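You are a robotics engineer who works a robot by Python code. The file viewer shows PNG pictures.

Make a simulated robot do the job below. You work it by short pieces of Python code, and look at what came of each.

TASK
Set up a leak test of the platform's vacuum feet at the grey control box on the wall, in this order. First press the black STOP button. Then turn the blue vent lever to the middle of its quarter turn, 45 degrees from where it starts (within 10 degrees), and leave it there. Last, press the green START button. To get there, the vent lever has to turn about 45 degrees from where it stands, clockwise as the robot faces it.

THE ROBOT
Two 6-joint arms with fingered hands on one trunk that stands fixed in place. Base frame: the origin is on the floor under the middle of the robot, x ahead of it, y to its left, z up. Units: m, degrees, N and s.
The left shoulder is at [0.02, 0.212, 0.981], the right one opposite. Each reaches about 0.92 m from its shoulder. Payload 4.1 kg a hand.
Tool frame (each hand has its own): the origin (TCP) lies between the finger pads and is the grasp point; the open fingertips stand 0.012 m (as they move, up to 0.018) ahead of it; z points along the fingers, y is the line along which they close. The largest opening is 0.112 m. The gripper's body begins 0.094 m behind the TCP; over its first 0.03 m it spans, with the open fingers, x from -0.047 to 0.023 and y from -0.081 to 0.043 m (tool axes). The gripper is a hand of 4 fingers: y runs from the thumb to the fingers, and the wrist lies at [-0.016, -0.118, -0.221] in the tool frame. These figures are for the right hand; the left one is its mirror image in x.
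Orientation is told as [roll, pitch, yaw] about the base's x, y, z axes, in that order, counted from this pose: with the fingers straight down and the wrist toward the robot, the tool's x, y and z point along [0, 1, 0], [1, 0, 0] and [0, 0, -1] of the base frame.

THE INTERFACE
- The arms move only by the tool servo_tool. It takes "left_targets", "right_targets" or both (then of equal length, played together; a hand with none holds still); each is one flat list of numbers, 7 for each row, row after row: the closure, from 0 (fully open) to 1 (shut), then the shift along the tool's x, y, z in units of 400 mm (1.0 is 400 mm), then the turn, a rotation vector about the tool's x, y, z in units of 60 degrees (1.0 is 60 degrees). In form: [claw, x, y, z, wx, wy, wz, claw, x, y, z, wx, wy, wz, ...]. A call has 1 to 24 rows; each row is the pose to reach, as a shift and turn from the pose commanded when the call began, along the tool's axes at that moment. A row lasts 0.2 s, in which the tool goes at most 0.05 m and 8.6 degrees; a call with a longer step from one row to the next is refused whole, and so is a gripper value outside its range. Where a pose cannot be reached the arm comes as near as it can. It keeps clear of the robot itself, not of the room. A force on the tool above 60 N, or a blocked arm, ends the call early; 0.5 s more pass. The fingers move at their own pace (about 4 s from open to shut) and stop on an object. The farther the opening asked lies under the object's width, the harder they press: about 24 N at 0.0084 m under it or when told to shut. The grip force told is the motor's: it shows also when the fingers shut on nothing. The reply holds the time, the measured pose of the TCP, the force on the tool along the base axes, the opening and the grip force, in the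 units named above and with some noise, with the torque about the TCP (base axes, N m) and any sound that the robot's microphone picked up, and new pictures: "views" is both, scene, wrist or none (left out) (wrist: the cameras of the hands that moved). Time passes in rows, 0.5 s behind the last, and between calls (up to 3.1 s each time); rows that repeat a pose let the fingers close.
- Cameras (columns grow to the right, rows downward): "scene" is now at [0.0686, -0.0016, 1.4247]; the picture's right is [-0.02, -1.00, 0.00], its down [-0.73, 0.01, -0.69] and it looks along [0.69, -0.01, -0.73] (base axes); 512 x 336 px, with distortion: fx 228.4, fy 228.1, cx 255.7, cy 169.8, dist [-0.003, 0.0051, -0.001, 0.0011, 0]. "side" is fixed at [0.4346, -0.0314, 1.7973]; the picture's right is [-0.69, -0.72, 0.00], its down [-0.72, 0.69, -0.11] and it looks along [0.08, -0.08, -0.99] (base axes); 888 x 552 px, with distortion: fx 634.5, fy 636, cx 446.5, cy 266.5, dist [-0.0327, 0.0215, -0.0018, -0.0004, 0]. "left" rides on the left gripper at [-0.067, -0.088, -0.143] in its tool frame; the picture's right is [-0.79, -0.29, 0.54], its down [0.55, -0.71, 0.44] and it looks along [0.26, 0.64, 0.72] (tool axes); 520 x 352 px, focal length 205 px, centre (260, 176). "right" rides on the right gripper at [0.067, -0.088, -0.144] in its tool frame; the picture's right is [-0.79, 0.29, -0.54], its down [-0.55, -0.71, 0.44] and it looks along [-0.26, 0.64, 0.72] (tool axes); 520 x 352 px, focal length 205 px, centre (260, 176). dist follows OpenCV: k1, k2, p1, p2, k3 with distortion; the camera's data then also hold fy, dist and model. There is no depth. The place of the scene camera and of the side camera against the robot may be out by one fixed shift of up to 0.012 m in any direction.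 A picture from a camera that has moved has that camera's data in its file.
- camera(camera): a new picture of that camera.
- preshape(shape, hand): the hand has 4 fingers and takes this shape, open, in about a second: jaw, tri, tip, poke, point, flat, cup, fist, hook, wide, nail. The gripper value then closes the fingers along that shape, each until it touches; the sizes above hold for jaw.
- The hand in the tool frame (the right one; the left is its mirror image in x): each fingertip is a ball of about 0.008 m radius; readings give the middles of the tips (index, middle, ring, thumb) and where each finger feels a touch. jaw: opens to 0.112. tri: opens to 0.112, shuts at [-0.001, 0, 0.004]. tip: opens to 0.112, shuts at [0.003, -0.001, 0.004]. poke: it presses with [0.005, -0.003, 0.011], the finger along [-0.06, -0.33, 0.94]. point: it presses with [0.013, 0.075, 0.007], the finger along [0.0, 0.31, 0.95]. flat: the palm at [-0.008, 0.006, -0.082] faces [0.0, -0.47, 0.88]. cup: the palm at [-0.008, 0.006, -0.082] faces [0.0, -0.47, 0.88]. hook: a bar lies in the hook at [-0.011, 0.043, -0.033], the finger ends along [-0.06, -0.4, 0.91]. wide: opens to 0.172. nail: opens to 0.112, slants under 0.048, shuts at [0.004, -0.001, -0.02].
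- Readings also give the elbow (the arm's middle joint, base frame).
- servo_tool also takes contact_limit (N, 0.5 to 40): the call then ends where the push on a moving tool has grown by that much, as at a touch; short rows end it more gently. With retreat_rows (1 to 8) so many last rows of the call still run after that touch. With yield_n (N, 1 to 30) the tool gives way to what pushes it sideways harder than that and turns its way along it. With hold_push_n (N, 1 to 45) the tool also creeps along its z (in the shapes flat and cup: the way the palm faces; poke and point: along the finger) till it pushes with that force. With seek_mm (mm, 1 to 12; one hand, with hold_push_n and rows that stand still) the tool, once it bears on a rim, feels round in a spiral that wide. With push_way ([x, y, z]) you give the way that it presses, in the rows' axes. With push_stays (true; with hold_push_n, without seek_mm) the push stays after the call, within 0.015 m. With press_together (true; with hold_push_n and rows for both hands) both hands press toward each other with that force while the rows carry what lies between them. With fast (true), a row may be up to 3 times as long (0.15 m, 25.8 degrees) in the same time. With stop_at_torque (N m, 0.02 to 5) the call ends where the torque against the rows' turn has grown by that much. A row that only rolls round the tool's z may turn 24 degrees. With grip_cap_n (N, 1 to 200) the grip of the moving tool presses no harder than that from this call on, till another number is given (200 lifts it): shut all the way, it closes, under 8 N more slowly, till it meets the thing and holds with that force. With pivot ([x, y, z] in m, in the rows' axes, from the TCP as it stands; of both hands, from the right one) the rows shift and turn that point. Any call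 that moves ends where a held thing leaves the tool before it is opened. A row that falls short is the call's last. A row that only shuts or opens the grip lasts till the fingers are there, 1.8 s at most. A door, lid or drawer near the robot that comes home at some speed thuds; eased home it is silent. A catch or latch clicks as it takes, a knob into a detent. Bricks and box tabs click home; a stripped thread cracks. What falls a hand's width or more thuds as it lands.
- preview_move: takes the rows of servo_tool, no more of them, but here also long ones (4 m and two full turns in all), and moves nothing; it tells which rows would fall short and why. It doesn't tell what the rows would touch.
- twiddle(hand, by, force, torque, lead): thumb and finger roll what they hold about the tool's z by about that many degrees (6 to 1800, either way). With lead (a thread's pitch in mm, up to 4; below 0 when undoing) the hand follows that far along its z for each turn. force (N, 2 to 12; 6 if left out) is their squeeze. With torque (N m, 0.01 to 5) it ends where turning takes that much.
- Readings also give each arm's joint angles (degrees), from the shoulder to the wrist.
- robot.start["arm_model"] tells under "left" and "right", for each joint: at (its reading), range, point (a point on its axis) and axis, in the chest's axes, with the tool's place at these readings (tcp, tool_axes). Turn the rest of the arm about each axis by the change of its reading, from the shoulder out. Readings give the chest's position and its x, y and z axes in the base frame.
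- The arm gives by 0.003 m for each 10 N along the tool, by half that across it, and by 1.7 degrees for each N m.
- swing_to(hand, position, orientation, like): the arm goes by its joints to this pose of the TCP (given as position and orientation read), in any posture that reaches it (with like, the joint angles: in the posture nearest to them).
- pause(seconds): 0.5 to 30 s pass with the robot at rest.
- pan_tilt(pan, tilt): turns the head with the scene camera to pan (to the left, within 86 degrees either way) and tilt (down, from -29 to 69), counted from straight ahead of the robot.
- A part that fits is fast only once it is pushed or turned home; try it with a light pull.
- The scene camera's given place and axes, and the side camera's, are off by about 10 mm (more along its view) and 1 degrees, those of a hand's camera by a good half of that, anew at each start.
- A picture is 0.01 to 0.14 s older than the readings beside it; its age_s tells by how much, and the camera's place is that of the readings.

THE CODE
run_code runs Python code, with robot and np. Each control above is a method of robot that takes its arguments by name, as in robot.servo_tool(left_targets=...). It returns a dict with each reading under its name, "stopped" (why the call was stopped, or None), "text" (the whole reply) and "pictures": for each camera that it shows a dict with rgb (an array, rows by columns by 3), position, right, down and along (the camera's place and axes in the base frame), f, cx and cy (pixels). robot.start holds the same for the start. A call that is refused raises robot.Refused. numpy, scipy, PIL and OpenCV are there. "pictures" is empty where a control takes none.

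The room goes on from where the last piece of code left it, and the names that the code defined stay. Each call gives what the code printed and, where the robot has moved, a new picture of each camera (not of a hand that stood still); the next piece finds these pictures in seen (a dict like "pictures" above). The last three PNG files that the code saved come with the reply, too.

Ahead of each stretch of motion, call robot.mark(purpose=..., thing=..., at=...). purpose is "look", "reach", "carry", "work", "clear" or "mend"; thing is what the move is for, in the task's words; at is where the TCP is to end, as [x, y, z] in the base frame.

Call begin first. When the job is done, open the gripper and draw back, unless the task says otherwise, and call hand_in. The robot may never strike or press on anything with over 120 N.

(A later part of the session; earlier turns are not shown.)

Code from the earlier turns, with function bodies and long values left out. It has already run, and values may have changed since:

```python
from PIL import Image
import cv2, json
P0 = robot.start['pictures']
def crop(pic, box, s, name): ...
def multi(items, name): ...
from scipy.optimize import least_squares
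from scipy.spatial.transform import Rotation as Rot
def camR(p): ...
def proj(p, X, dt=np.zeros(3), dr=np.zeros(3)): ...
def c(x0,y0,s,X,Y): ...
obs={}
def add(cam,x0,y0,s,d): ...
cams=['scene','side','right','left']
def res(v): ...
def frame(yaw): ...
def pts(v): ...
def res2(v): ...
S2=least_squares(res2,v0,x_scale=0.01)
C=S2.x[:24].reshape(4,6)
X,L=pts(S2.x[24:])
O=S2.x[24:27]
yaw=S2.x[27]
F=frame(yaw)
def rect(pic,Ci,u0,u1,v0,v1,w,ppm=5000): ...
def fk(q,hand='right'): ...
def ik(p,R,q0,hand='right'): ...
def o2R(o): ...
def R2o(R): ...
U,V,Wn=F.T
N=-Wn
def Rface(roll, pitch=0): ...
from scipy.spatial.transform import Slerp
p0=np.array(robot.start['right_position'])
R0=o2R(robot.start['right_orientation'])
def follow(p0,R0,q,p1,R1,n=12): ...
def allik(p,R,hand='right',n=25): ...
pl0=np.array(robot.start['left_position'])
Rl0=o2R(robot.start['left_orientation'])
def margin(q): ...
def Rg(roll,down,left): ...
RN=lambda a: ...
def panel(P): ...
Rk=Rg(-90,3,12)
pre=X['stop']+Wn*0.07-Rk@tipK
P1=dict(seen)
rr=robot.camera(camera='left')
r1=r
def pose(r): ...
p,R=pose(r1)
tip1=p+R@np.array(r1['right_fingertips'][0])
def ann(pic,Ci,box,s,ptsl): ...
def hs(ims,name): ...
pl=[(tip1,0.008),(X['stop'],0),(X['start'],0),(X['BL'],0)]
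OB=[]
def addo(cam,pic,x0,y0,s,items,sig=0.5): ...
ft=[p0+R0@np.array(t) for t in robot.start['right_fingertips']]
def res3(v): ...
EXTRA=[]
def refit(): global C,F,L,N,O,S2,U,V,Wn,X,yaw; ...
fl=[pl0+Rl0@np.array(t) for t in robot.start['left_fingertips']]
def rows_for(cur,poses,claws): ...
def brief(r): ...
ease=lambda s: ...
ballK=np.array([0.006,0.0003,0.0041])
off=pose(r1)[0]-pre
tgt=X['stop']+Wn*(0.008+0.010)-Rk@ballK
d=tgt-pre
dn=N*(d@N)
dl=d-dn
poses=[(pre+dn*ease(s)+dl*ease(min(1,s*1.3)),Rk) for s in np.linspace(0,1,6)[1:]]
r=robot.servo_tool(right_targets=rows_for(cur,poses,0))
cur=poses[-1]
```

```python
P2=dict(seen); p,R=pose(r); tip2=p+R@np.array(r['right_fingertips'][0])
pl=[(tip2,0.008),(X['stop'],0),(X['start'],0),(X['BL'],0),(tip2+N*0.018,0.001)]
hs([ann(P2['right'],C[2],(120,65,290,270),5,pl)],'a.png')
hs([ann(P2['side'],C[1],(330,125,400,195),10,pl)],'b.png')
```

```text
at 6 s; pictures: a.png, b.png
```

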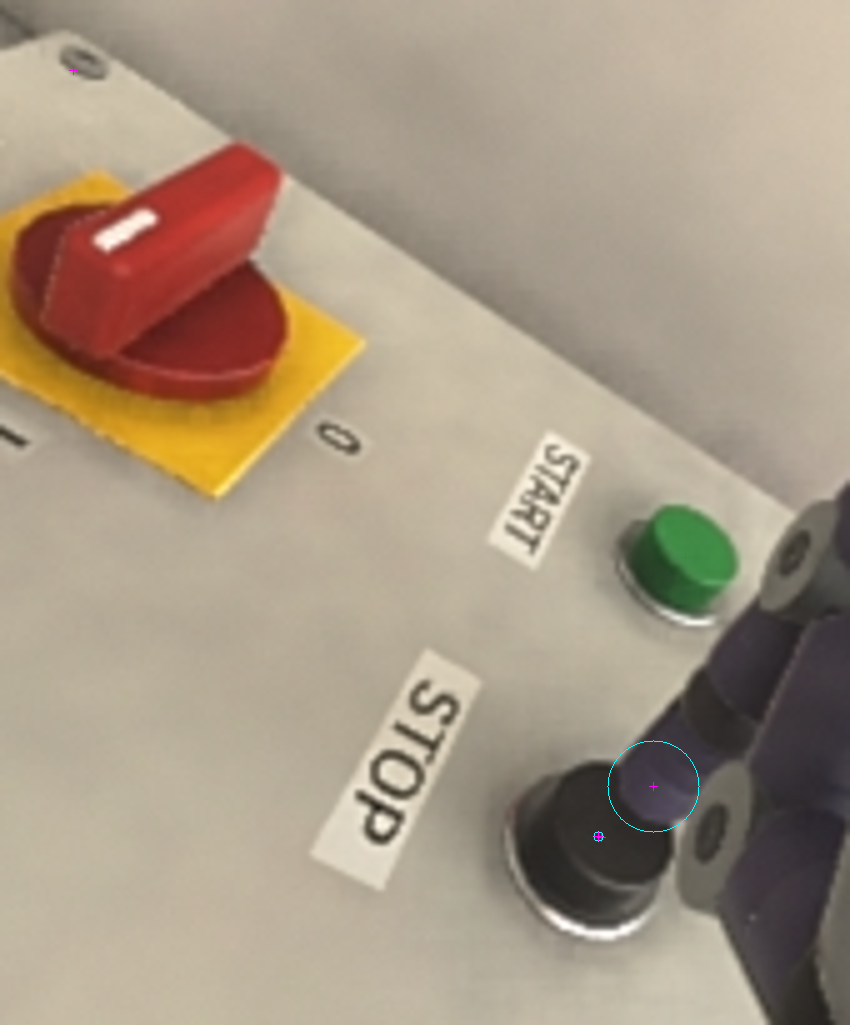

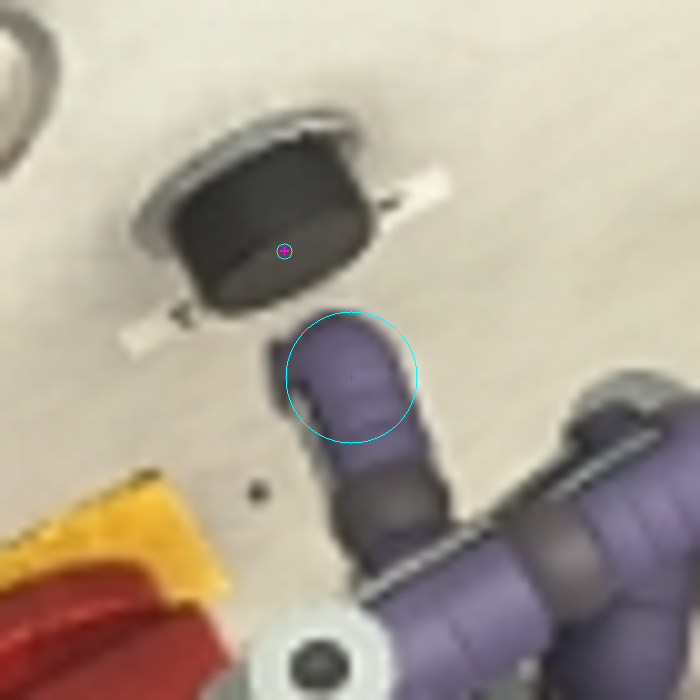

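```python
addo('right',P2['right'],120,65,5,[('BL',(83,63)),('start',(693,545)),('stop',(613,822))])
addo('side',P2['side'],330,125,10,[(tip2,(343,372))],1.0)
refit()
ds=[0.004,0.008,0.010,0.012,0.014,0.016,0.018,0.020]
poses=[(cur[0]+N*d+V*0.001*min(1,d/0.008),Rk) for d in ds]
robot.mark(purpose='work',thing='black STOP button',at=poses[-2][0].tolist())
r=robot.servo_tool(right_targets=rows_for(cur,poses,0),contact_limit=12); brief(r)
print((pose(r)[0]-cur[0])@F)
```

```text
-15.561087720449482 [ 0.67843085 -0.13936934  1.05890223] 47.612874457997286 sd [0.0008 0.0004 0.0005 0.0033]
TL [0.7201 0.0104 1.2441] [-0.1555  0.1852  0.    ]
TR [ 0.6367 -0.2892  1.2441] [0.1555 0.1852 0.    ]
BL [0.7201 0.0104 0.8737] [-0.1555 -0.1852  0.    ]
BR [ 0.6367 -0.2892  0.8737] [ 0.1555 -0.1852  0.    ]
start [ 0.6972 -0.0303  1.0507] [-0.1101 -0.0082  0.0111]
stop [ 0.6758 -0.1073  1.0507] [-0.0302 -0.0082  0.0111]
estop [ 0.6256 -0.2182  1.0565] [ 0.0901 -0.0024  0.0298]
lt [ 0.6144 -0.216   0.9901] [ 0.091  -0.0688  0.0411]
lb [ 0.6144 -0.2163  0.914 ] [ 0.0913 -0.1449  0.0411]
[[-0.0003 -0.0035 -0.003 ]
 [ 0.0013 -0.0012 -0.0044]
 [-0.0012  0.0018  0.0134]
 [-0.0041 -0.005  -0.0045]] [[-0.05 -0.2  -0.58]
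 [ 0.1  -0.45 -0.04]
 [ 0.44  0.43  0.09]
 [-0.35  0.51  0.56]]
[ 0.   0.4  0.1 -0.   0.2 -0.8 -0.1  0.1 -0.7  1.1 -0.4  0.5  0.1 -0.
  0.6  0.8 -0.3 -1.6 -0.3 -0.1 -0.   0.2  0.6  0.9 -0.9 -0.3  0.1  0.1
  0.1 -0.3  0.4  0.6  0.1 -1.1  0.1  0.   0.6  1.6 -1.2  0.1  0.6 -1.3
 -1.5  0.1  0.1  0.1  0.1 -0.4 -0.4  0.6 -0.1 -0.1 -1.1  0.3  0.  -1.7
  1.   0.5  1.9  1.  -0.4 -0.  -0.7 -0.4  0.2  1.3  1.8 -1.6  1.7 -1.7
  1.2 -1.6  1.2 -1.2 -0.3  0.1  0.  -1.   0.8 -0.8 -0.5 -0.8 -0.3 -1.
 -1.3 -0.8 -0.2  0.4  0.2  0.1  0.1 -0.6 -0.3 -0.3  0.5 -0.4  0.5 -0.2
 -1.2  0.6 -0.5  2.5 -1.9  2.7  0.3 -0.1]
t: 8.2
right_position: [0.6666, -0.1056, 1.058]
right_orientation: [-86.9, 0.0, 86.8]
right_force: [-5.1, 1.2, 1.3]
right_moment: [0.01, 0.03, 0.02]
right_grip_width: 0.0002
right_gripper_force: 0.1
right_shape: poke
right_fingertips: [[0.0068, 0.0009, 0.0031], [-0.0104, -0.0163, -0.0354], [-0.0269, -0.021, -0.0451], [0.007, -0.0022, -0.0453]]
right_touch: [[0.006, 0.0034, 0.0122], -, -, -]
right_joint angles: [-12.8, 29.9, 0.0, 118.3, -25.2, -46.9, -91.8]
right_elbow: [0.2319, -0.2727, 1.2838]
right joints allow a turn about the tool's z of: [300.0, -30.0]
heard: click
stopped in row 8 (right hand): the force on the tool changed by as much as was asked; the commanded pose now lies on the row's line, as far along as the tool got
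stopped: stopped in row 8 (right hand): the force on the tool changed by as much as was asked; the commanded pose now lies on the row's line, as far along as the tool got
[-0.00022485  0.00122518 -0.01084262]
at 8 s; pictures: scene, right, side
```

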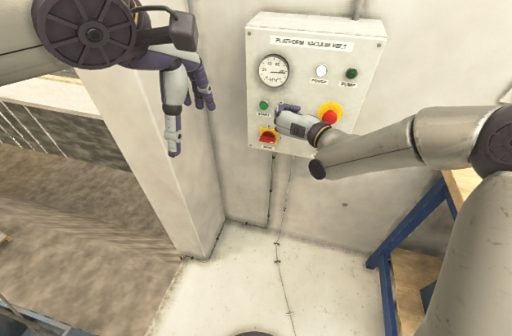

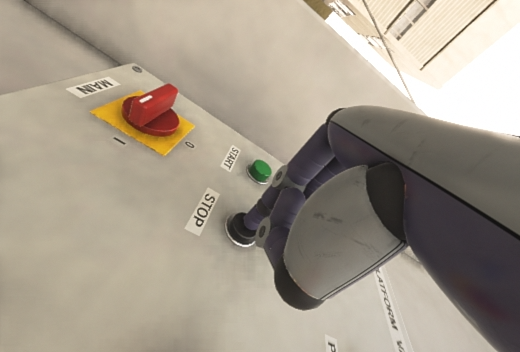

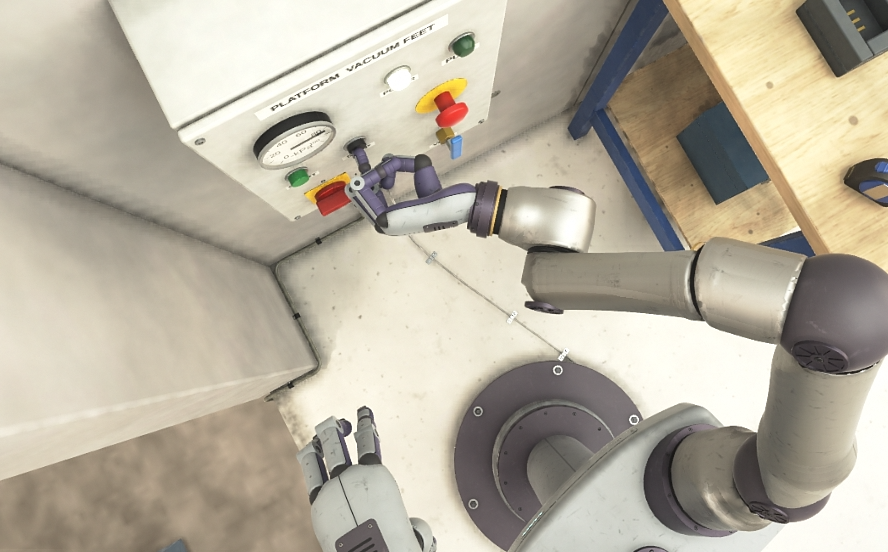

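```python
cur=(pose(r)[0]+N*0.0015+V*0.0003,Rk)
def bez(Ps,s):
    Ps=[np.array(p) for p in Ps]
    while len(Ps)>1: Ps=[a+(b-a)*s for a,b in zip(Ps[:-1],Ps[1:])]
    return Ps[0]
def curve(Ps,Ra,Rb,n):
    sl=Slerp([0,1],Rot.from_matrix([Ra,Rb]))
    ss=[0.4*s+0.6*ease(s) for s in np.linspace(0,1,n+1)[1:]]
    return [(bez(Ps,s),sl(min(1,ease(s))).as_matrix()) for s in ss]
RN=lambda a: Rot.from_rotvec(N*np.radians(a)).as_matrix()
piv=O+F@np.array([0.0912,-0.136,0.039])
Rl=Rg(-90,12,0); grasp=piv+V*0.037
preL=grasp+Wn*0.052
poses=curve([cur[0],cur[0]+Wn*0.075,preL+Wn*0.005+V*0.03-U*0.04,preL],Rk,Rl,9)
rows=rows_for(cur,poses,0)
pv=robot.preview_move(right_targets=rows); print(pv['text'])
for p_,R_ in poses: print(panel(p_).round(3))
```

```text
every row is in reach
right fingertips at the last pose, as now bent (base frame): [[0.568, -0.203, 0.953], [0.532, -0.21, 0.977], [0.524, -0.213, 0.995], [0.522, -0.194, 0.962]]
[[-0.028 -0.001  0.033]]
[[-0.023 -0.006  0.05 ]]
[[-0.012 -0.015  0.067]]
[[ 0.005 -0.03   0.08 ]]
[[ 0.027 -0.048  0.088]]
[[ 0.049 -0.066  0.092]]
[[ 0.069 -0.082  0.093]]
[[ 0.083 -0.093  0.092]]
[[ 0.091 -0.099  0.091]]
at 8 s; pictures: scene, side
```

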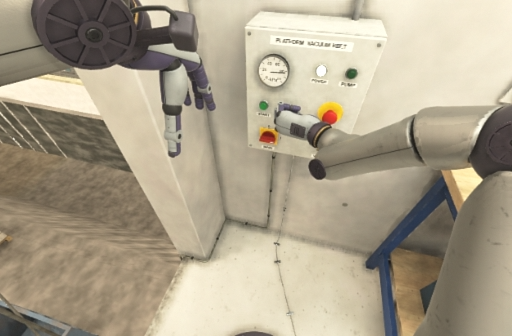

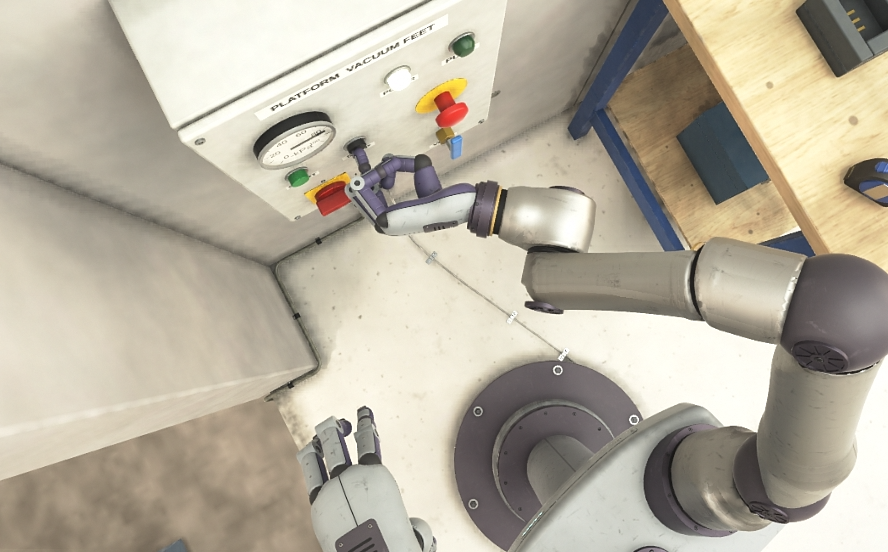

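```python
robot.mark(purpose='reach',thing='blue vent lever',at=preL.tolist())
r=robot.servo_tool(right_targets=rows); brief(r); cur=poses[-1]; print(preL,R2o(Rl))
if not r['stopped']:
    r=robot.preshape(shape='jaw',hand='right'); brief(r)
```

```text
t: 10.4
right_position: [0.5666, -0.2039, 0.959]
right_orientation: [-78.3, -0.2, 74.3]
right_force: [0.0, -0.2, -0.6]
right_moment: [0.03, 0.01, 0.05]
right_grip_width: 0.0002
right_gripper_force: 0.0
right_shape: poke
right_fingertips: [[0.0065, -0.0009, 0.0042], [-0.0104, -0.0163, -0.0354], [-0.0269, -0.021, -0.0451], [0.007, -0.0022, -0.0453]]
right_joint angles: [-5.6, 26.2, 0.0, 141.8, -13.0, -62.0, -99.3]
right_elbow: [0.2154, -0.3032, 1.2852]
right joints allow a turn about the tool's z of: [50.0, -30.0]
stopped: None
[ 0.56630063 -0.20281423  0.95990223] [-7.80000000e+01 -1.27222187e-14  7.44389123e+01]
t: 11.3
right_position: [0.5668, -0.2036, 0.9592]
right_orientation: [-78.3, -0.1, 74.3]
right_force: [-0.4, 0.4, -0.2]
right_moment: [0.04, -0.01, 0.04]
right_grip_width: 0.1023
right_gripper_force: 0.0
right_shape: jaw
right_fingertips: [[0.0122, 0.0608, 0.0042], [-0.0111, 0.0558, 0.0038], [-0.0335, 0.0595, 0.0008], [0.0005, -0.0598, 0.0032]]
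right_joint angles: [-5.7, 26.2, 0.0, 141.7, -12.9, -62.0, -99.3]
right_elbow: [0.2171, -0.3011, 1.286]
stopped: None
at 11 s; pictures: scene, right, side
```

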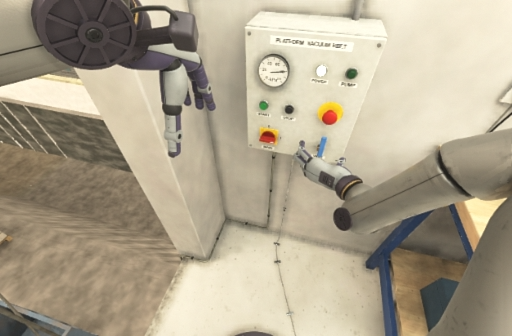

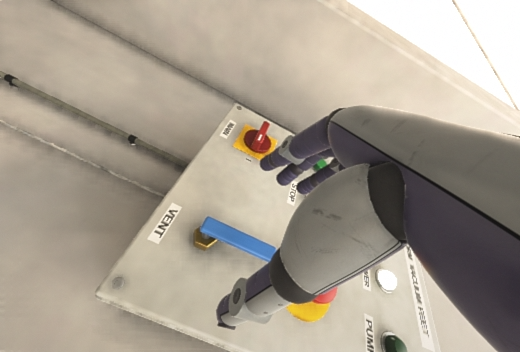

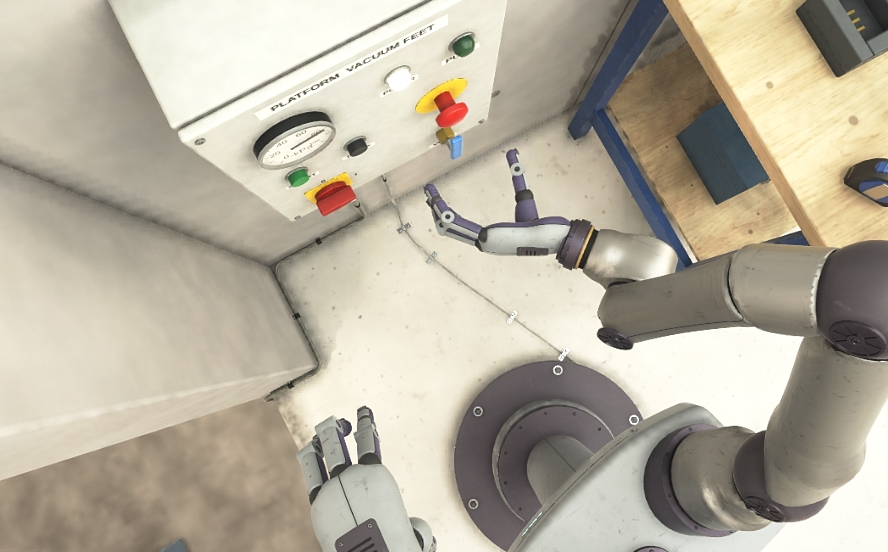

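```python
P3=dict(seen); rr=robot.camera(camera='right'); P3['right']=rr['pictures']['right']; print(rr.keys())
r3=rr if 'right_fingertips' in rr else r
p,R=pose(r3); f3=[p+R@np.array(t) for t in r3['right_fingertips']]; print(r3['right_fingertips'])
pv0=piv+N*0.039
pl=[(f,0.008) for f in f3]+[(X[k],0) for k in ['lb','lt','BR','BL']]+[(pv0,0),(pv0+Wn*0.016,0),(piv,0)]
hs([ann(P3['right'],C[2],(100,190,300,310),6,pl)],'a.png')
hs([ann(P3['side'],C[1],(415,120,535,215),8,pl)],'b.png')
hs([ann(P3['right'],C[2],(220,95,320,200),8,pl)],'c.png')
```

```text
dict_keys(['stopped', 'text', 'taken', 'pictures'])
[[0.0122, 0.0608, 0.0042], [-0.0111, 0.0558, 0.0038], [-0.0335, 0.0595, 0.0008], [0.0005, -0.0598, 0.0032]]
at 12 s; pictures: a.png, b.png, c.png
```

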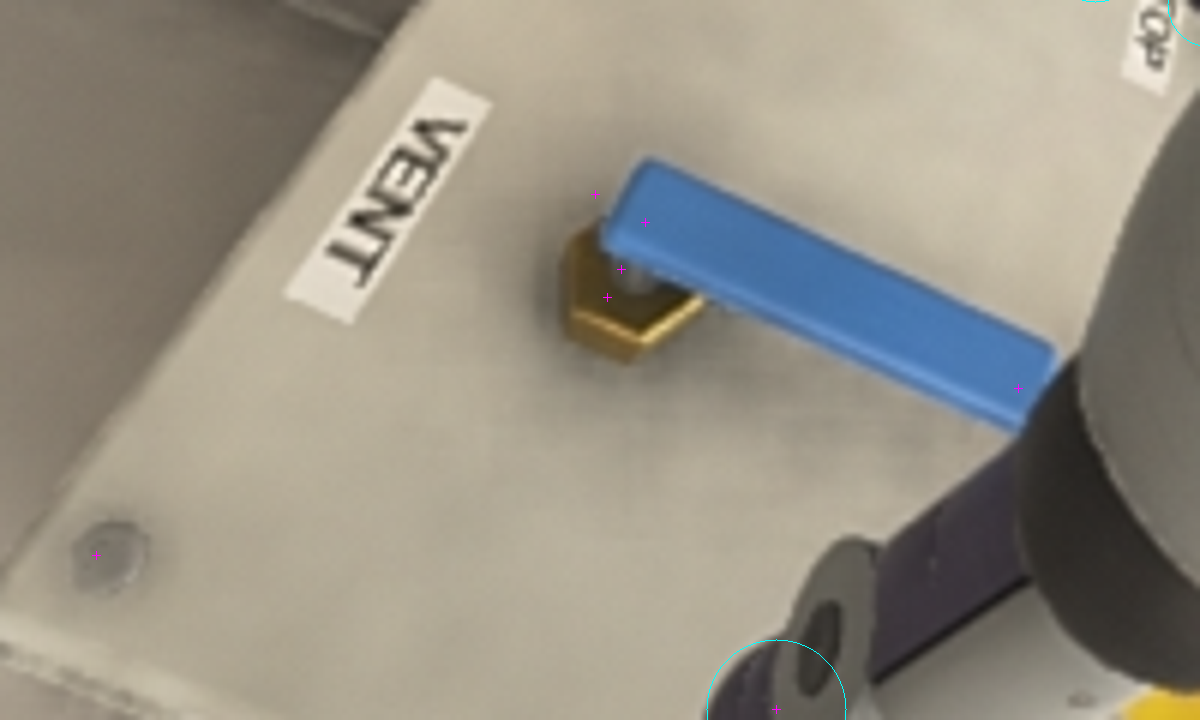

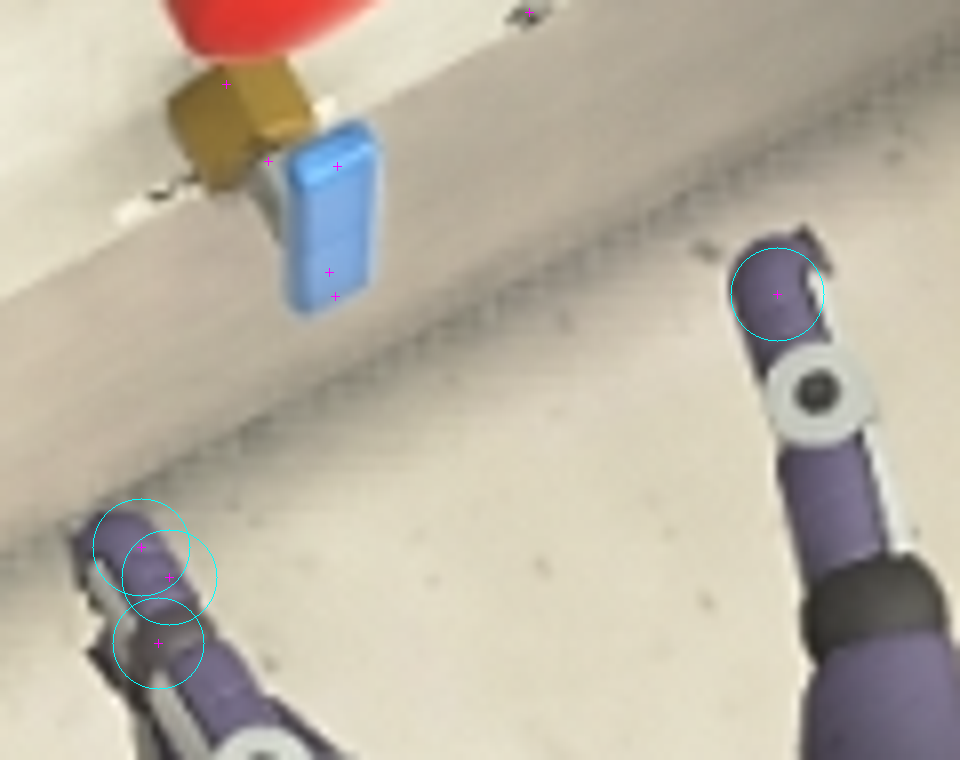

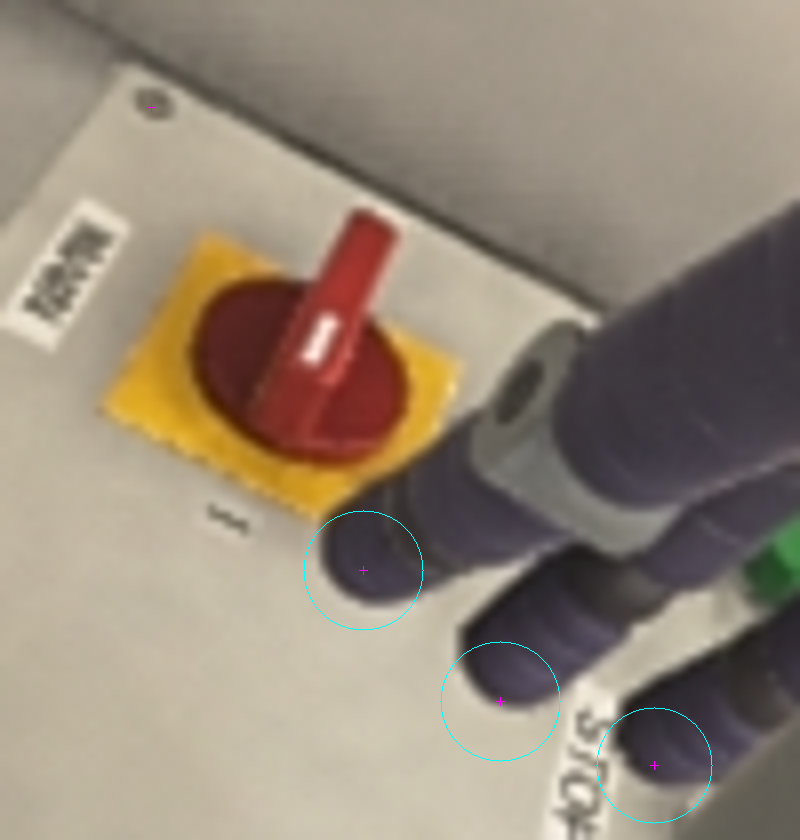

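```python
addo('right',P3['right'],100,190,6,[('BR',(111,557)),('lb',(628,197)),('lt',(1040,385))],0.7)
addo('right',P3['right'],220,95,8,[('BL',(153,103))],0.7)
refit()
def back(pic,Ci,uv,w):
    s=least_squares(lambda a: proj(pic,O+F@np.array([a[0],a[1],w]),Ci[:3],Ci[3:])[0]-np.array(uv),[0.09,-0.12],x_scale=0.01); return s.x
for q_ in [(573,310),(640,340),(703,297),(568,243),(636,270)]: print(back(P3['right'],C[2],c(100,190,6,*q_),0.017).round(4))
print('base',[back(P3['right'],C[2],c(100,190,6,*q_),0.0).round(4) for q_ in [(567,337),(628,364)]])
for q_ in [(650,158),(604,236),(1058,347),(1018,422)]: print(back(P3['right'],C[2],c(100,190,6,*q_),L['lt'][2]).round(4))
print(panel(piv))
```

```text
-15.761140366141616 [ 0.67747791 -0.13948005  1.0592614 ] 54.788052627019894 sd [0.0007 0.0004 0.0004 0.003 ]
TL [0.7196 0.0099 1.2442] [-0.1552  0.1849  0.    ]
TR [ 0.6353 -0.2888  1.2442] [0.1552 0.1849 0.    ]
BL [0.7196 0.0099 0.8744] [-0.1552 -0.1849  0.    ]
BR [ 0.6353 -0.2888  0.8744] [ 0.1552 -0.1849  0.    ]
start [ 0.6972 -0.0308  1.0503] [-0.11   -0.009   0.0105]
stop [ 0.6755 -0.1077  1.0503] [-0.0301 -0.009   0.0105]
estop [ 0.6242 -0.2179  1.0574] [ 0.0899 -0.0019  0.03  ]
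lt [ 0.6123 -0.2152  0.9923] [ 0.0906 -0.0669  0.0421]
lb [ 0.6123 -0.2154  0.9176] [ 0.0908 -0.1417  0.0421]
[[-0.0008 -0.0035 -0.0023]
 [ 0.0008 -0.0004 -0.0035]
 [-0.0016  0.001   0.0131]
 [-0.0042 -0.0049 -0.0046]] [[-0.04 -0.13 -0.54]
 [ 0.11 -0.42  0.24]
 [ 0.19  0.44  0.22]
 [-0.31  0.56  0.59]]
[ 0.1  0.3  0.2  0.2  0.2 -0.8 -0.2  0.5 -0.7  1.4 -0.4  0.9  0.1 -0.
  0.6  0.5 -0.3 -2.4 -0.1  0.2 -0.4  0.   0.3  0.5 -1.2 -1.   0.1  0.
  0.3  0.   0.9  1.4  0.4 -0.8  0.1 -0.2  0.5  1.4 -1.1 -0.2  0.6 -0.8
 -1.4  0.6  0.   0.1 -0.7 -0.8 -0.7 -0.4  0.1 -0.2 -1.2  0.2  0.1 -1.1
  1.1  0.7  2.   1.4 -0.3  0.  -0.6 -0.7 -0.1  0.5  2.3 -1.   1.7 -2.
  1.9 -1.7  1.8 -1.2 -0.5 -0.3  0.4 -1.1  1.1 -1.  -0.2 -1.1 -0.4 -0.9
 -1.4 -0.8 -0.2  0.5  0.   0.1 -0.1 -0.6 -0.5 -0.3  0.5 -0.4  0.5 -0.3
 -0.8  1.  -0.6  2.4 -1.4  2.9 -0.2 -0.4 -1.2 -0.3 -1.  -0.1 -0.3  0.6
  0.   0.5]
[ 0.1017 -0.1411]
[ 0.1017 -0.1288]
[ 0.0907 -0.1221]
[ 0.0919 -0.1472]
[ 0.0912 -0.1346]
base [array([ 0.101 , -0.1402]), array([ 0.101 , -0.1283])]
[ 0.083  -0.1409]
[ 0.0978 -0.1415]
[ 0.0828 -0.0653]
[ 0.0973 -0.069 ]
[[ 0.09097023 -0.13635917  0.03779429]]
at 12 s; pictures: none, as the robot has not moved
```

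```python
piv=O+F@np.array([0.0908,-0.1345,0.0395])
Rl=Rg(-90,12,0); grasp=piv+V*0.038
n=10
poses=curve([cur[0],grasp+Wn*0.025,grasp],cur[1],Rl,n)
claws=list(np.linspace(0,0.68,n+1)[1:])
full=poses+[(piv+RN(a)@(grasp-piv),RN(a)@Rl) for a in np.arange(6,55,6)]
full+=[(full[-2][0]+Wn*0.04,full[-2][1])]
print(robot.preview_move(right_targets=rows_for(cur,full,0.68))['text'])
robot.mark(purpose='reach',thing='blue vent lever',at=grasp.tolist())
r=robot.servo_tool(right_targets=rows_for(cur,poses,claws),contact_limit=8); brief(r); cur=poses[-1]; print(grasp)
```

```text
every row is in reach
right fingertips at the last pose, as now bent (base frame): [[0.584, -0.183, 0.988], [0.584, -0.201, 1.003], [0.581, -0.218, 1.019], [0.559, -0.274, 0.902]]
t: 14.3
right_position: [0.6144, -0.2158, 0.9631]
right_orientation: [-78.3, -0.1, 74.3]
right_force: [0.1, -0.4, -0.3]
right_moment: [0.01, 0.04, 0.05]
right_grip_width: 0.0392
right_gripper_force: 2.6
right_shape: jaw
right_fingertips: [[0.0087, 0.0251, 0.0042], [-0.0103, 0.0268, 0.004], [-0.0315, 0.0272, -0.0003], [0.0001, -0.028, 0.0037]]
right_joint angles: [-2.9, 28.8, 0.0, 132.0, -17.2, -55.2, -96.3]
right_elbow: [0.2324, -0.3084, 1.2732]
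right joints allow a turn about the tool's z of: [80.0, -30.0]
stopped: None
[ 0.61479923 -0.2161369   0.9627614 ]
at 14 s; pictures: scene, right, side
```

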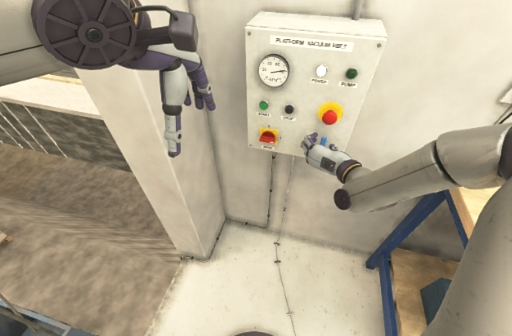

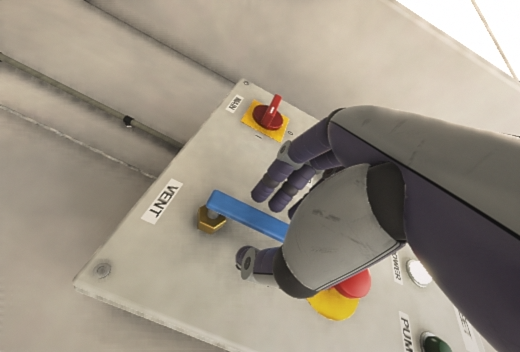

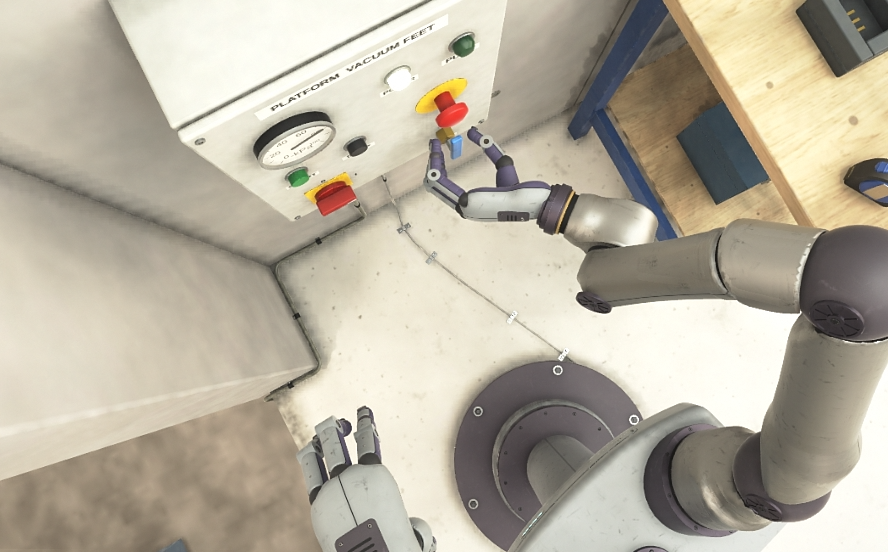

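```python
P4=dict(seen)
r=robot.servo_tool(right_targets=[1,0,0,0,0,0,0],grip_cap_n=14,views='both'); brief(r)
P5=dict(r['pictures']); print(P5.keys())
if 'side' not in P5: P5['side']=robot.camera(camera='side')['pictures']['side']
pl=[(X[k],0) for k in ['lb','lt','BR','BL']]+[(piv,0)]
hs([ann(P5['right'],C[2],(180,160,310,280),5,pl),ann(P5['side'],C[1],(415,110,505,200),6,pl)],'a.png')
```

```text
t: 16.1
right_position: [0.6168, -0.216, 0.9623]
right_orientation: [-78.1, 0.1, 74.4]
right_force: [2.0, 1.6, 0.5]
right_mean force: [0.69, 0.53, 0.26]
right_moment: [-0.07, 0.1, 0.0]
right_grip_width: 0.0114
right_gripper_force: 14.1
right_shape: jaw
right_fingertips: [[0.0078, 0.0132, 0.0037], [-0.0112, 0.0124, 0.0043], [-0.0289, 0.0118, 0.0], [-0.0005, -0.0152, 0.0027]]
right_touch: [[0.0075, 0.0071, 0.004], [-0.0101, 0.007, 0.0008], [-0.0289, 0.0067, -0.0034], [-0.0008, -0.0087, 0.0037]]
right_joint angles: [-2.9, 28.8, 0.0, 131.8, -17.1, -55.0, -96.3]
right_elbow: [0.2324, -0.3084, 1.2732]
right joints allow a turn about the tool's z of: [80.0, -30.0]
stopped: None
dict_keys(['scene', 'right'])
at 16 s; pictures: scene, right, side, a.png
```

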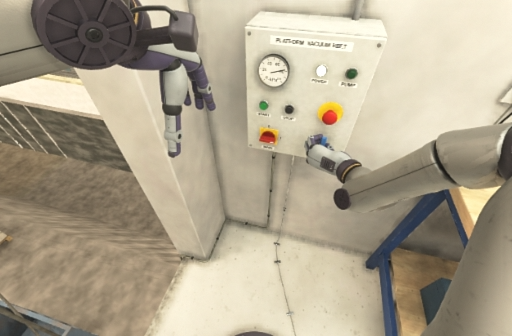

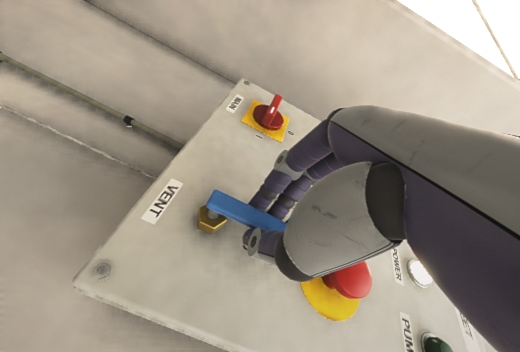

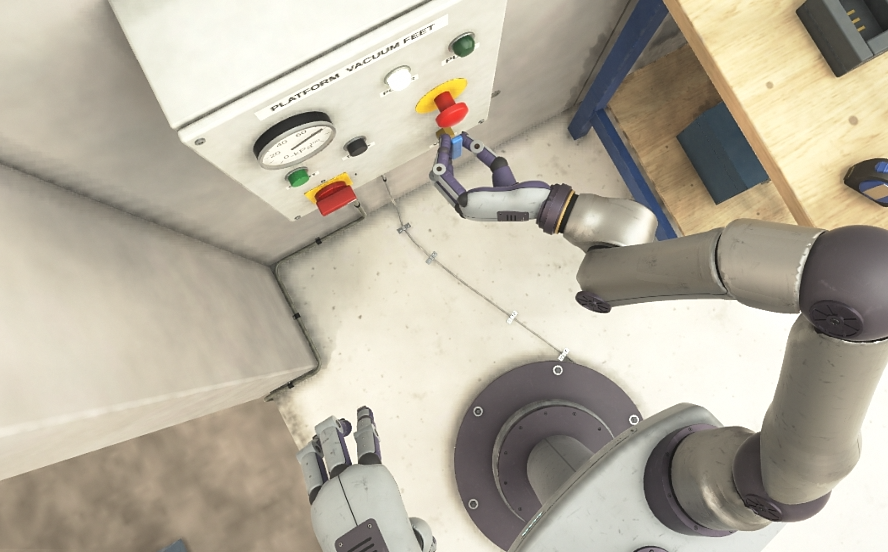

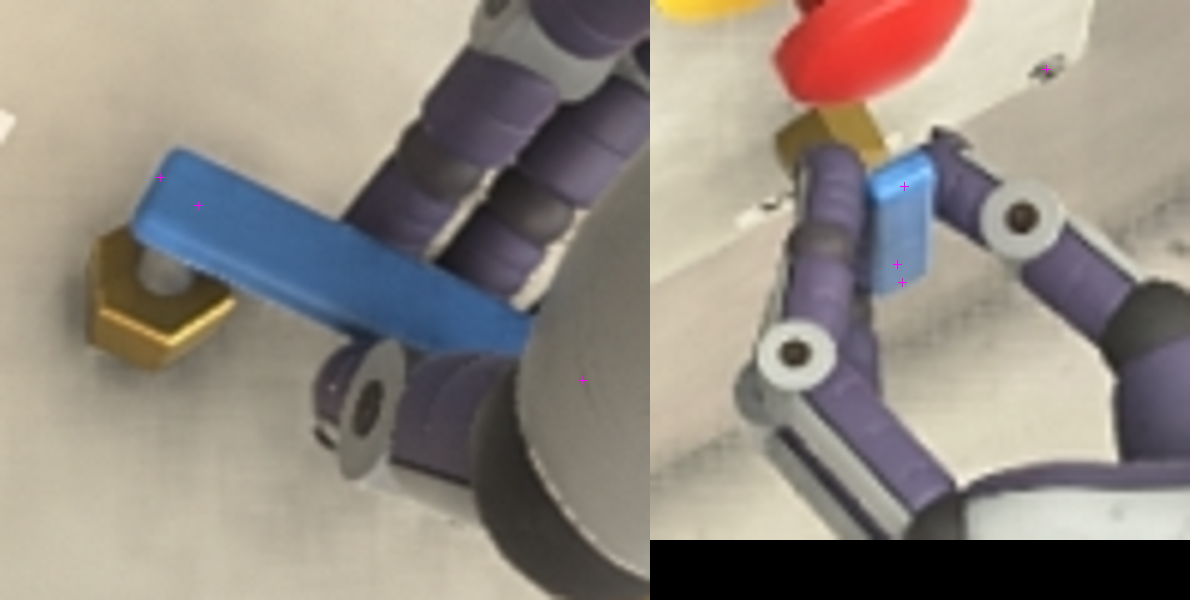

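```python
def at(a): return (piv+RN(a)@(grasp-piv),RN(a)@Rl)
angs=[46*(0.4*s+0.6*ease(s)) for s in np.linspace(0,1,12)[1:]]
poses=[at(a) for a in angs]
robot.mark(purpose='work',thing='blue vent lever',at=poses[-1][0].tolist())
r=robot.servo_tool(right_targets=rows_for(cur,poses,1),contact_limit=25); brief(r); cur=poses[-1]
print(cur[0],R2o(cur[1]), np.degrees(Rot.from_matrix(pose(r)[1]@Rl.T).as_rotvec())@F)
```

```text
t: 18.8
right_position: [0.6083, -0.2419, 0.951]
right_orientation: [-78.0, -45.9, 74.3]
right_force: [3.8, 1.4, 1.7]
right_moment: [-0.04, 0.09, 0.06]
right_grip_width: 0.0114
right_gripper_force: 13.8
right_shape: jaw
right_fingertips: [[0.0078, 0.0132, 0.0037], [-0.0112, 0.0124, 0.0043], [-0.0292, 0.0123, 0.0003], [-0.0003, -0.0139, 0.0033]]
right_touch: [[0.0066, 0.0082, 0.0039], [-0.0104, 0.0075, -0.0004], [-0.0286, 0.0087, -0.0039], [-0.0006, -0.0081, 0.0033]]
right_joint angles: [9.8, 43.6, 0.0, 134.5, -33.5, -99.5, -64.1]
right_elbow: [0.2967, -0.3431, 1.193]
right joints allow a turn about the tool's z of: [20.0, -90.0]
stopped: None
[ 0.60737431 -0.24244408  0.95115842] [-78.         -46.          74.23885963] [-2.44899609e-02  5.78350051e-02 -4.58999955e+01]
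at 19 s; pictures: scene, right, side
```

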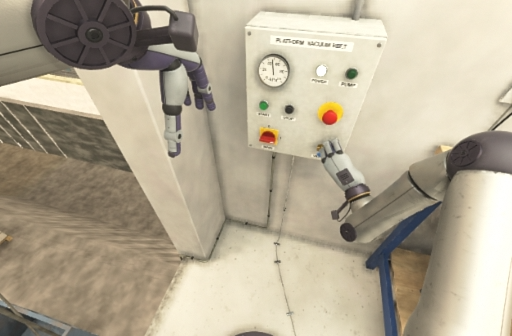

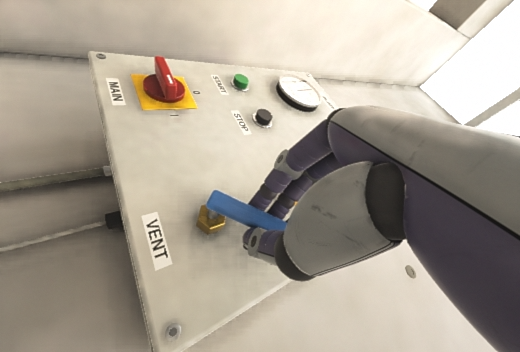

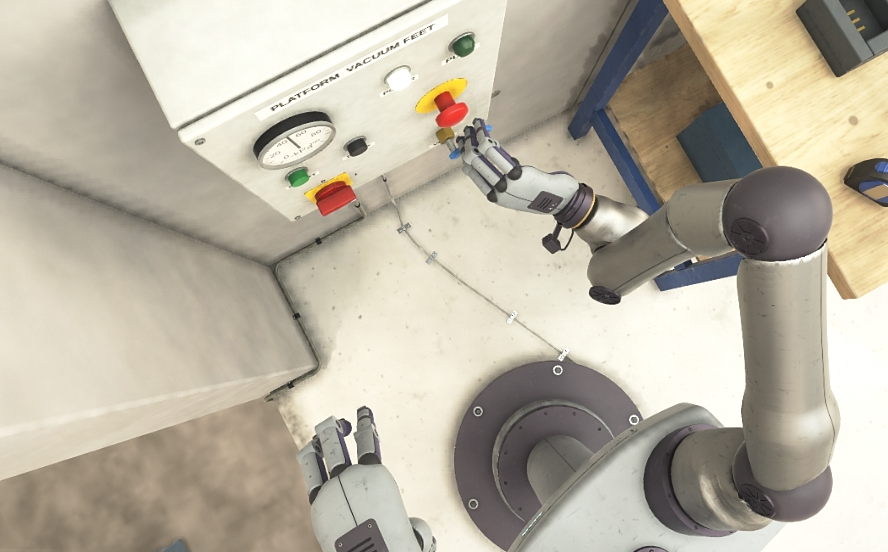

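```python
P6=dict(seen)
def lev(pic,Ci):
    im=rect(pic,Ci,0.06,0.16,-0.16,-0.06,L['lt'][2],4000).copy()
    o=np.array([(0.0908-0.06)*4000,(0.1345-0.06)*4000])
    for a in [0,35,45,55]:
        e=o+300*np.array([np.sin(np.radians(a)),-np.cos(np.radians(a))]); cv2.line(im,tuple(o.astype(int).tolist()),tuple(e.astype(int).tolist()),(255,0,0) if a in(0,45) else (255,255,0),1)
    return im
hs([lev(P4['right'],C[2]),lev(P5['right'],C[2]),lev(P6['right'],C[2])],'a.png')
hs([ann(P6['right'],C[2],(85,40,300,140),5,[(X[k],0) for k in ['start','stop','BL']])],'b.png')
```

```text
at 19 s; pictures: a.png, b.png
```

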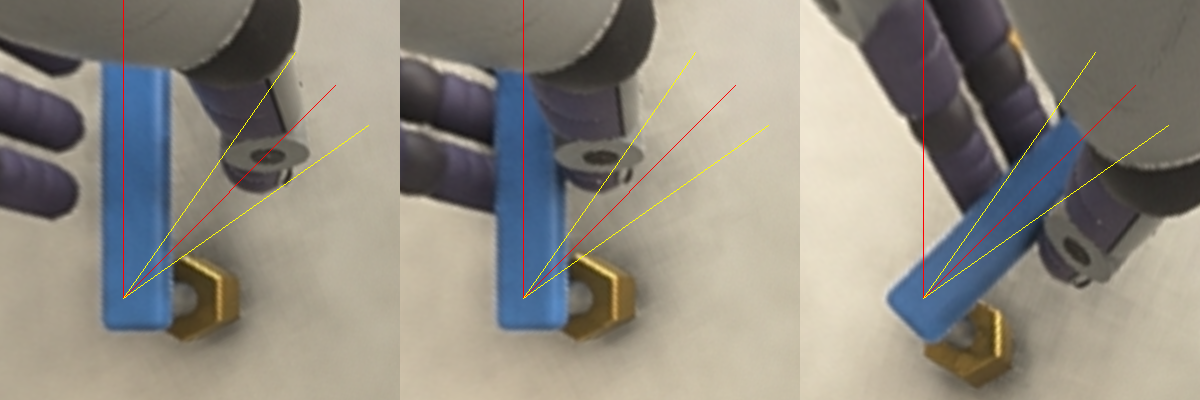

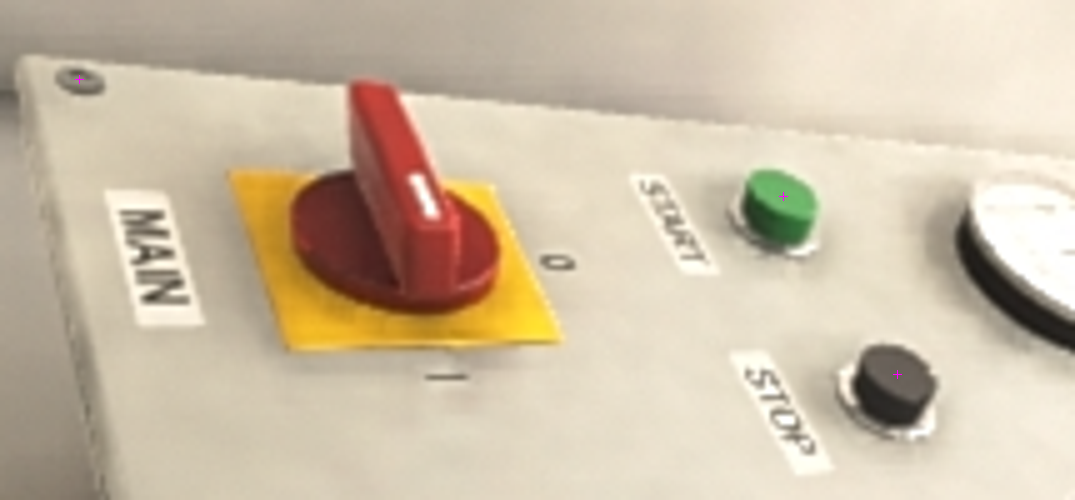

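```python
Rk=Rg(-85,3,12)
preS=X['start']+Wn*0.075-Rk@ballK
a=cur[0]+Wn*0.026
poses=[(cur[0],cur[1]),(cur[0]+Wn*0.010,cur[1]),(a,cur[1])]
n=11; sl=Slerp([0,1],Rot.from_matrix([cur[1],Rk]))
for s in np.linspace(0,1,n+1)[1:]:
    t_=0.6*s+0.4*np.sin(s*np.pi/2)
    poses.append((bez([a,a+Wn*0.04,preS+U*0.04-V*0.03+Wn*0.005,preS],t_),sl(0.5*s+0.5*ease(s)).as_matrix()))
rows=rows_for(cur,poses,0.68)
pv=robot.preview_move(right_targets=rows); print(pv['text'])
for p_,R_ in poses: print(panel(p_).round(3))
if pv['text'].startswith('every row'):
    robot.mark(purpose='clear',thing='blue vent lever',at=cur[0].tolist())
    r=robot.servo_tool(right_targets=[0.68,0,0,0,0,0,0]); brief(r)
    if r['right_grip_width']>0.028:
        robot.mark(purpose='reach',thing='green START button',at=preS.tolist())
        r=robot.servo_tool(right_targets=rows[7:]); brief(r); cur=poses[-1]; print(preS)
        if not r['stopped']:
            r=robot.preshape(shape='poke',hand='right'); brief(r)
```

```text
every row is in reach
right fingertips at the last pose, as now bent (base frame): [[0.626, 0.002, 1.05], [0.627, 0.0, 1.068], [0.625, -0.002, 1.086], [0.624, -0.025, 1.054]]
[[ 0.118 -0.108  0.039]]
[[ 0.118 -0.108  0.049]]
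[[ 0.118 -0.108  0.065]]
[[ 0.112 -0.105  0.077]]
[[ 0.094 -0.098  0.085]]
[[ 0.069 -0.088  0.09 ]]
[[ 0.04  -0.075  0.093]]
[[ 0.009 -0.062  0.094]]
[[-0.021 -0.049  0.094]]
[[-0.047 -0.036  0.094]]
[[-0.07  -0.025  0.092]]
[[-0.087 -0.016  0.091]]
[[-0.1   -0.009  0.09 ]]
[[-0.108 -0.003  0.089]]
t: 22.9
right_position: [0.6083, -0.242, 0.9509]
right_orientation: [-78.1, -46.0, 74.2]
right_force: [0.0, -0.1, 0.1]
right_mean force: [0.52, 0.5, 0.33]
right_moment: [0.0, 0.01, -0.02]
right_grip_width: 0.0363
right_gripper_force: 0.1
right_shape: jaw
right_fingertips: [[0.0085, 0.0249, 0.0034], [-0.01, 0.0263, 0.0041], [-0.0308, 0.0255, -0.0005], [-0.0003, -0.0262, 0.0028]]
right_joint angles: [9.8, 43.6, 0.0, 134.5, -33.4, -99.6, -64.1]
right_elbow: [0.2967, -0.3431, 1.193]
right joints allow a turn about the tool's z of: [20.0, -90.0]
stopped: None
t: 25.9
right_position: [0.6221, -0.0102, 1.0554]
right_orientation: [-86.8, -5.0, 85.9]
right_force: [-0.2, -0.1, 0.0]
right_moment: [0.01, -0.02, 0.0]
right_grip_width: 0.0363
right_gripper_force: 0.1
right_shape: jaw
right_fingertips: [[0.0085, 0.0249, 0.0034], [-0.01, 0.0263, 0.0041], [-0.0308, 0.0255, -0.0005], [-0.0003, -0.0262, 0.0028]]
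right_joint angles: [-27.3, 33.0, 0.0, 122.3, -5.2, -55.0, -98.9]
right_elbow: [0.2257, -0.2122, 1.2893]
right joints allow a turn about the tool's z of: [190.0, -30.0]
stopped: None
[ 0.62122642 -0.01097529  1.05644293]
t: 27.5
right_position: [0.622, -0.0106, 1.0553]
right_orientation: [-86.8, -5.1, 86.0]
right_force: [-1.0, 0.3, -0.4]
right_moment: [-0.01, 0.02, -0.01]
right_grip_width: 0.0
right_gripper_force: 0.0
right_shape: poke
right_fingertips: [[0.0061, 0.0033, 0.0034], [-0.0109, -0.0101, -0.0262], [-0.027, -0.0176, -0.0363], [0.0123, -0.0005, -0.0417]]
right_joint angles: [-27.3, 33.0, 0.0, 122.4, -5.3, -55.2, -98.7]
right_elbow: [0.2257, -0.2122, 1.2893]
stopped: None
at 28 s; pictures: scene, right, side
```

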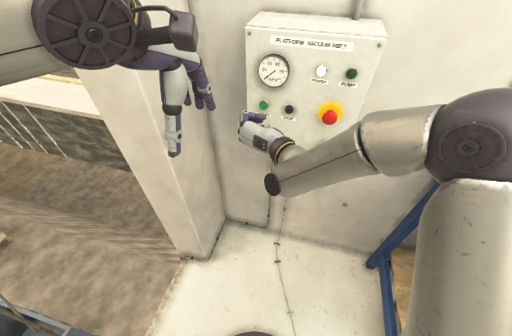

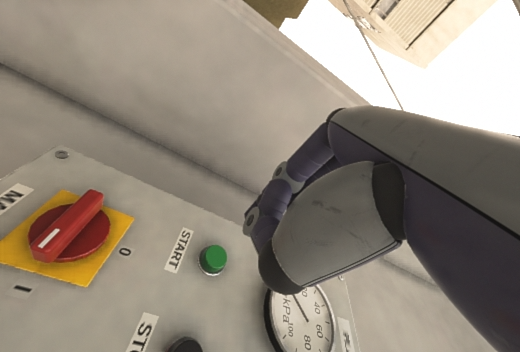

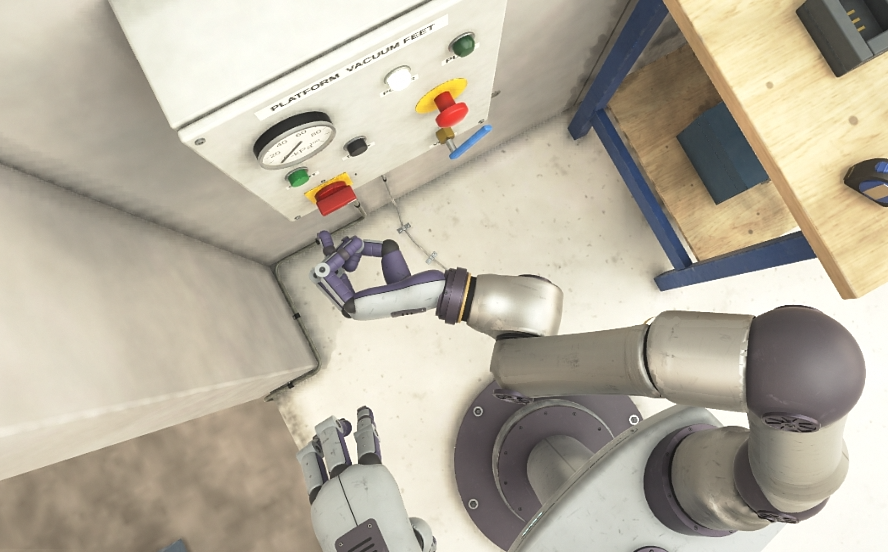

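```python
P7=dict(seen); P7['left']=robot.camera(camera='left')['pictures']['left']
def levpts(a): return [(O+F@np.array([0.0908+0.0676*np.sin(np.radians(a)),-0.1345+0.0676*np.cos(np.radians(a)),0.040]),0)]
pl=levpts(35)+levpts(45)+levpts(55)+[(piv,0)]
hs([ann(P7['side'],C[1],(430,110,510,170),8,pl),ann(P7['left'],C[3],(345,55,405,115),8,pl)],'a.png')
hs([ann(P7['right'],C[2],(180,220,260,290),8,[(X['start'],0)])],'b.png')
```

```text
at 28 s; pictures: a.png, b.png
```

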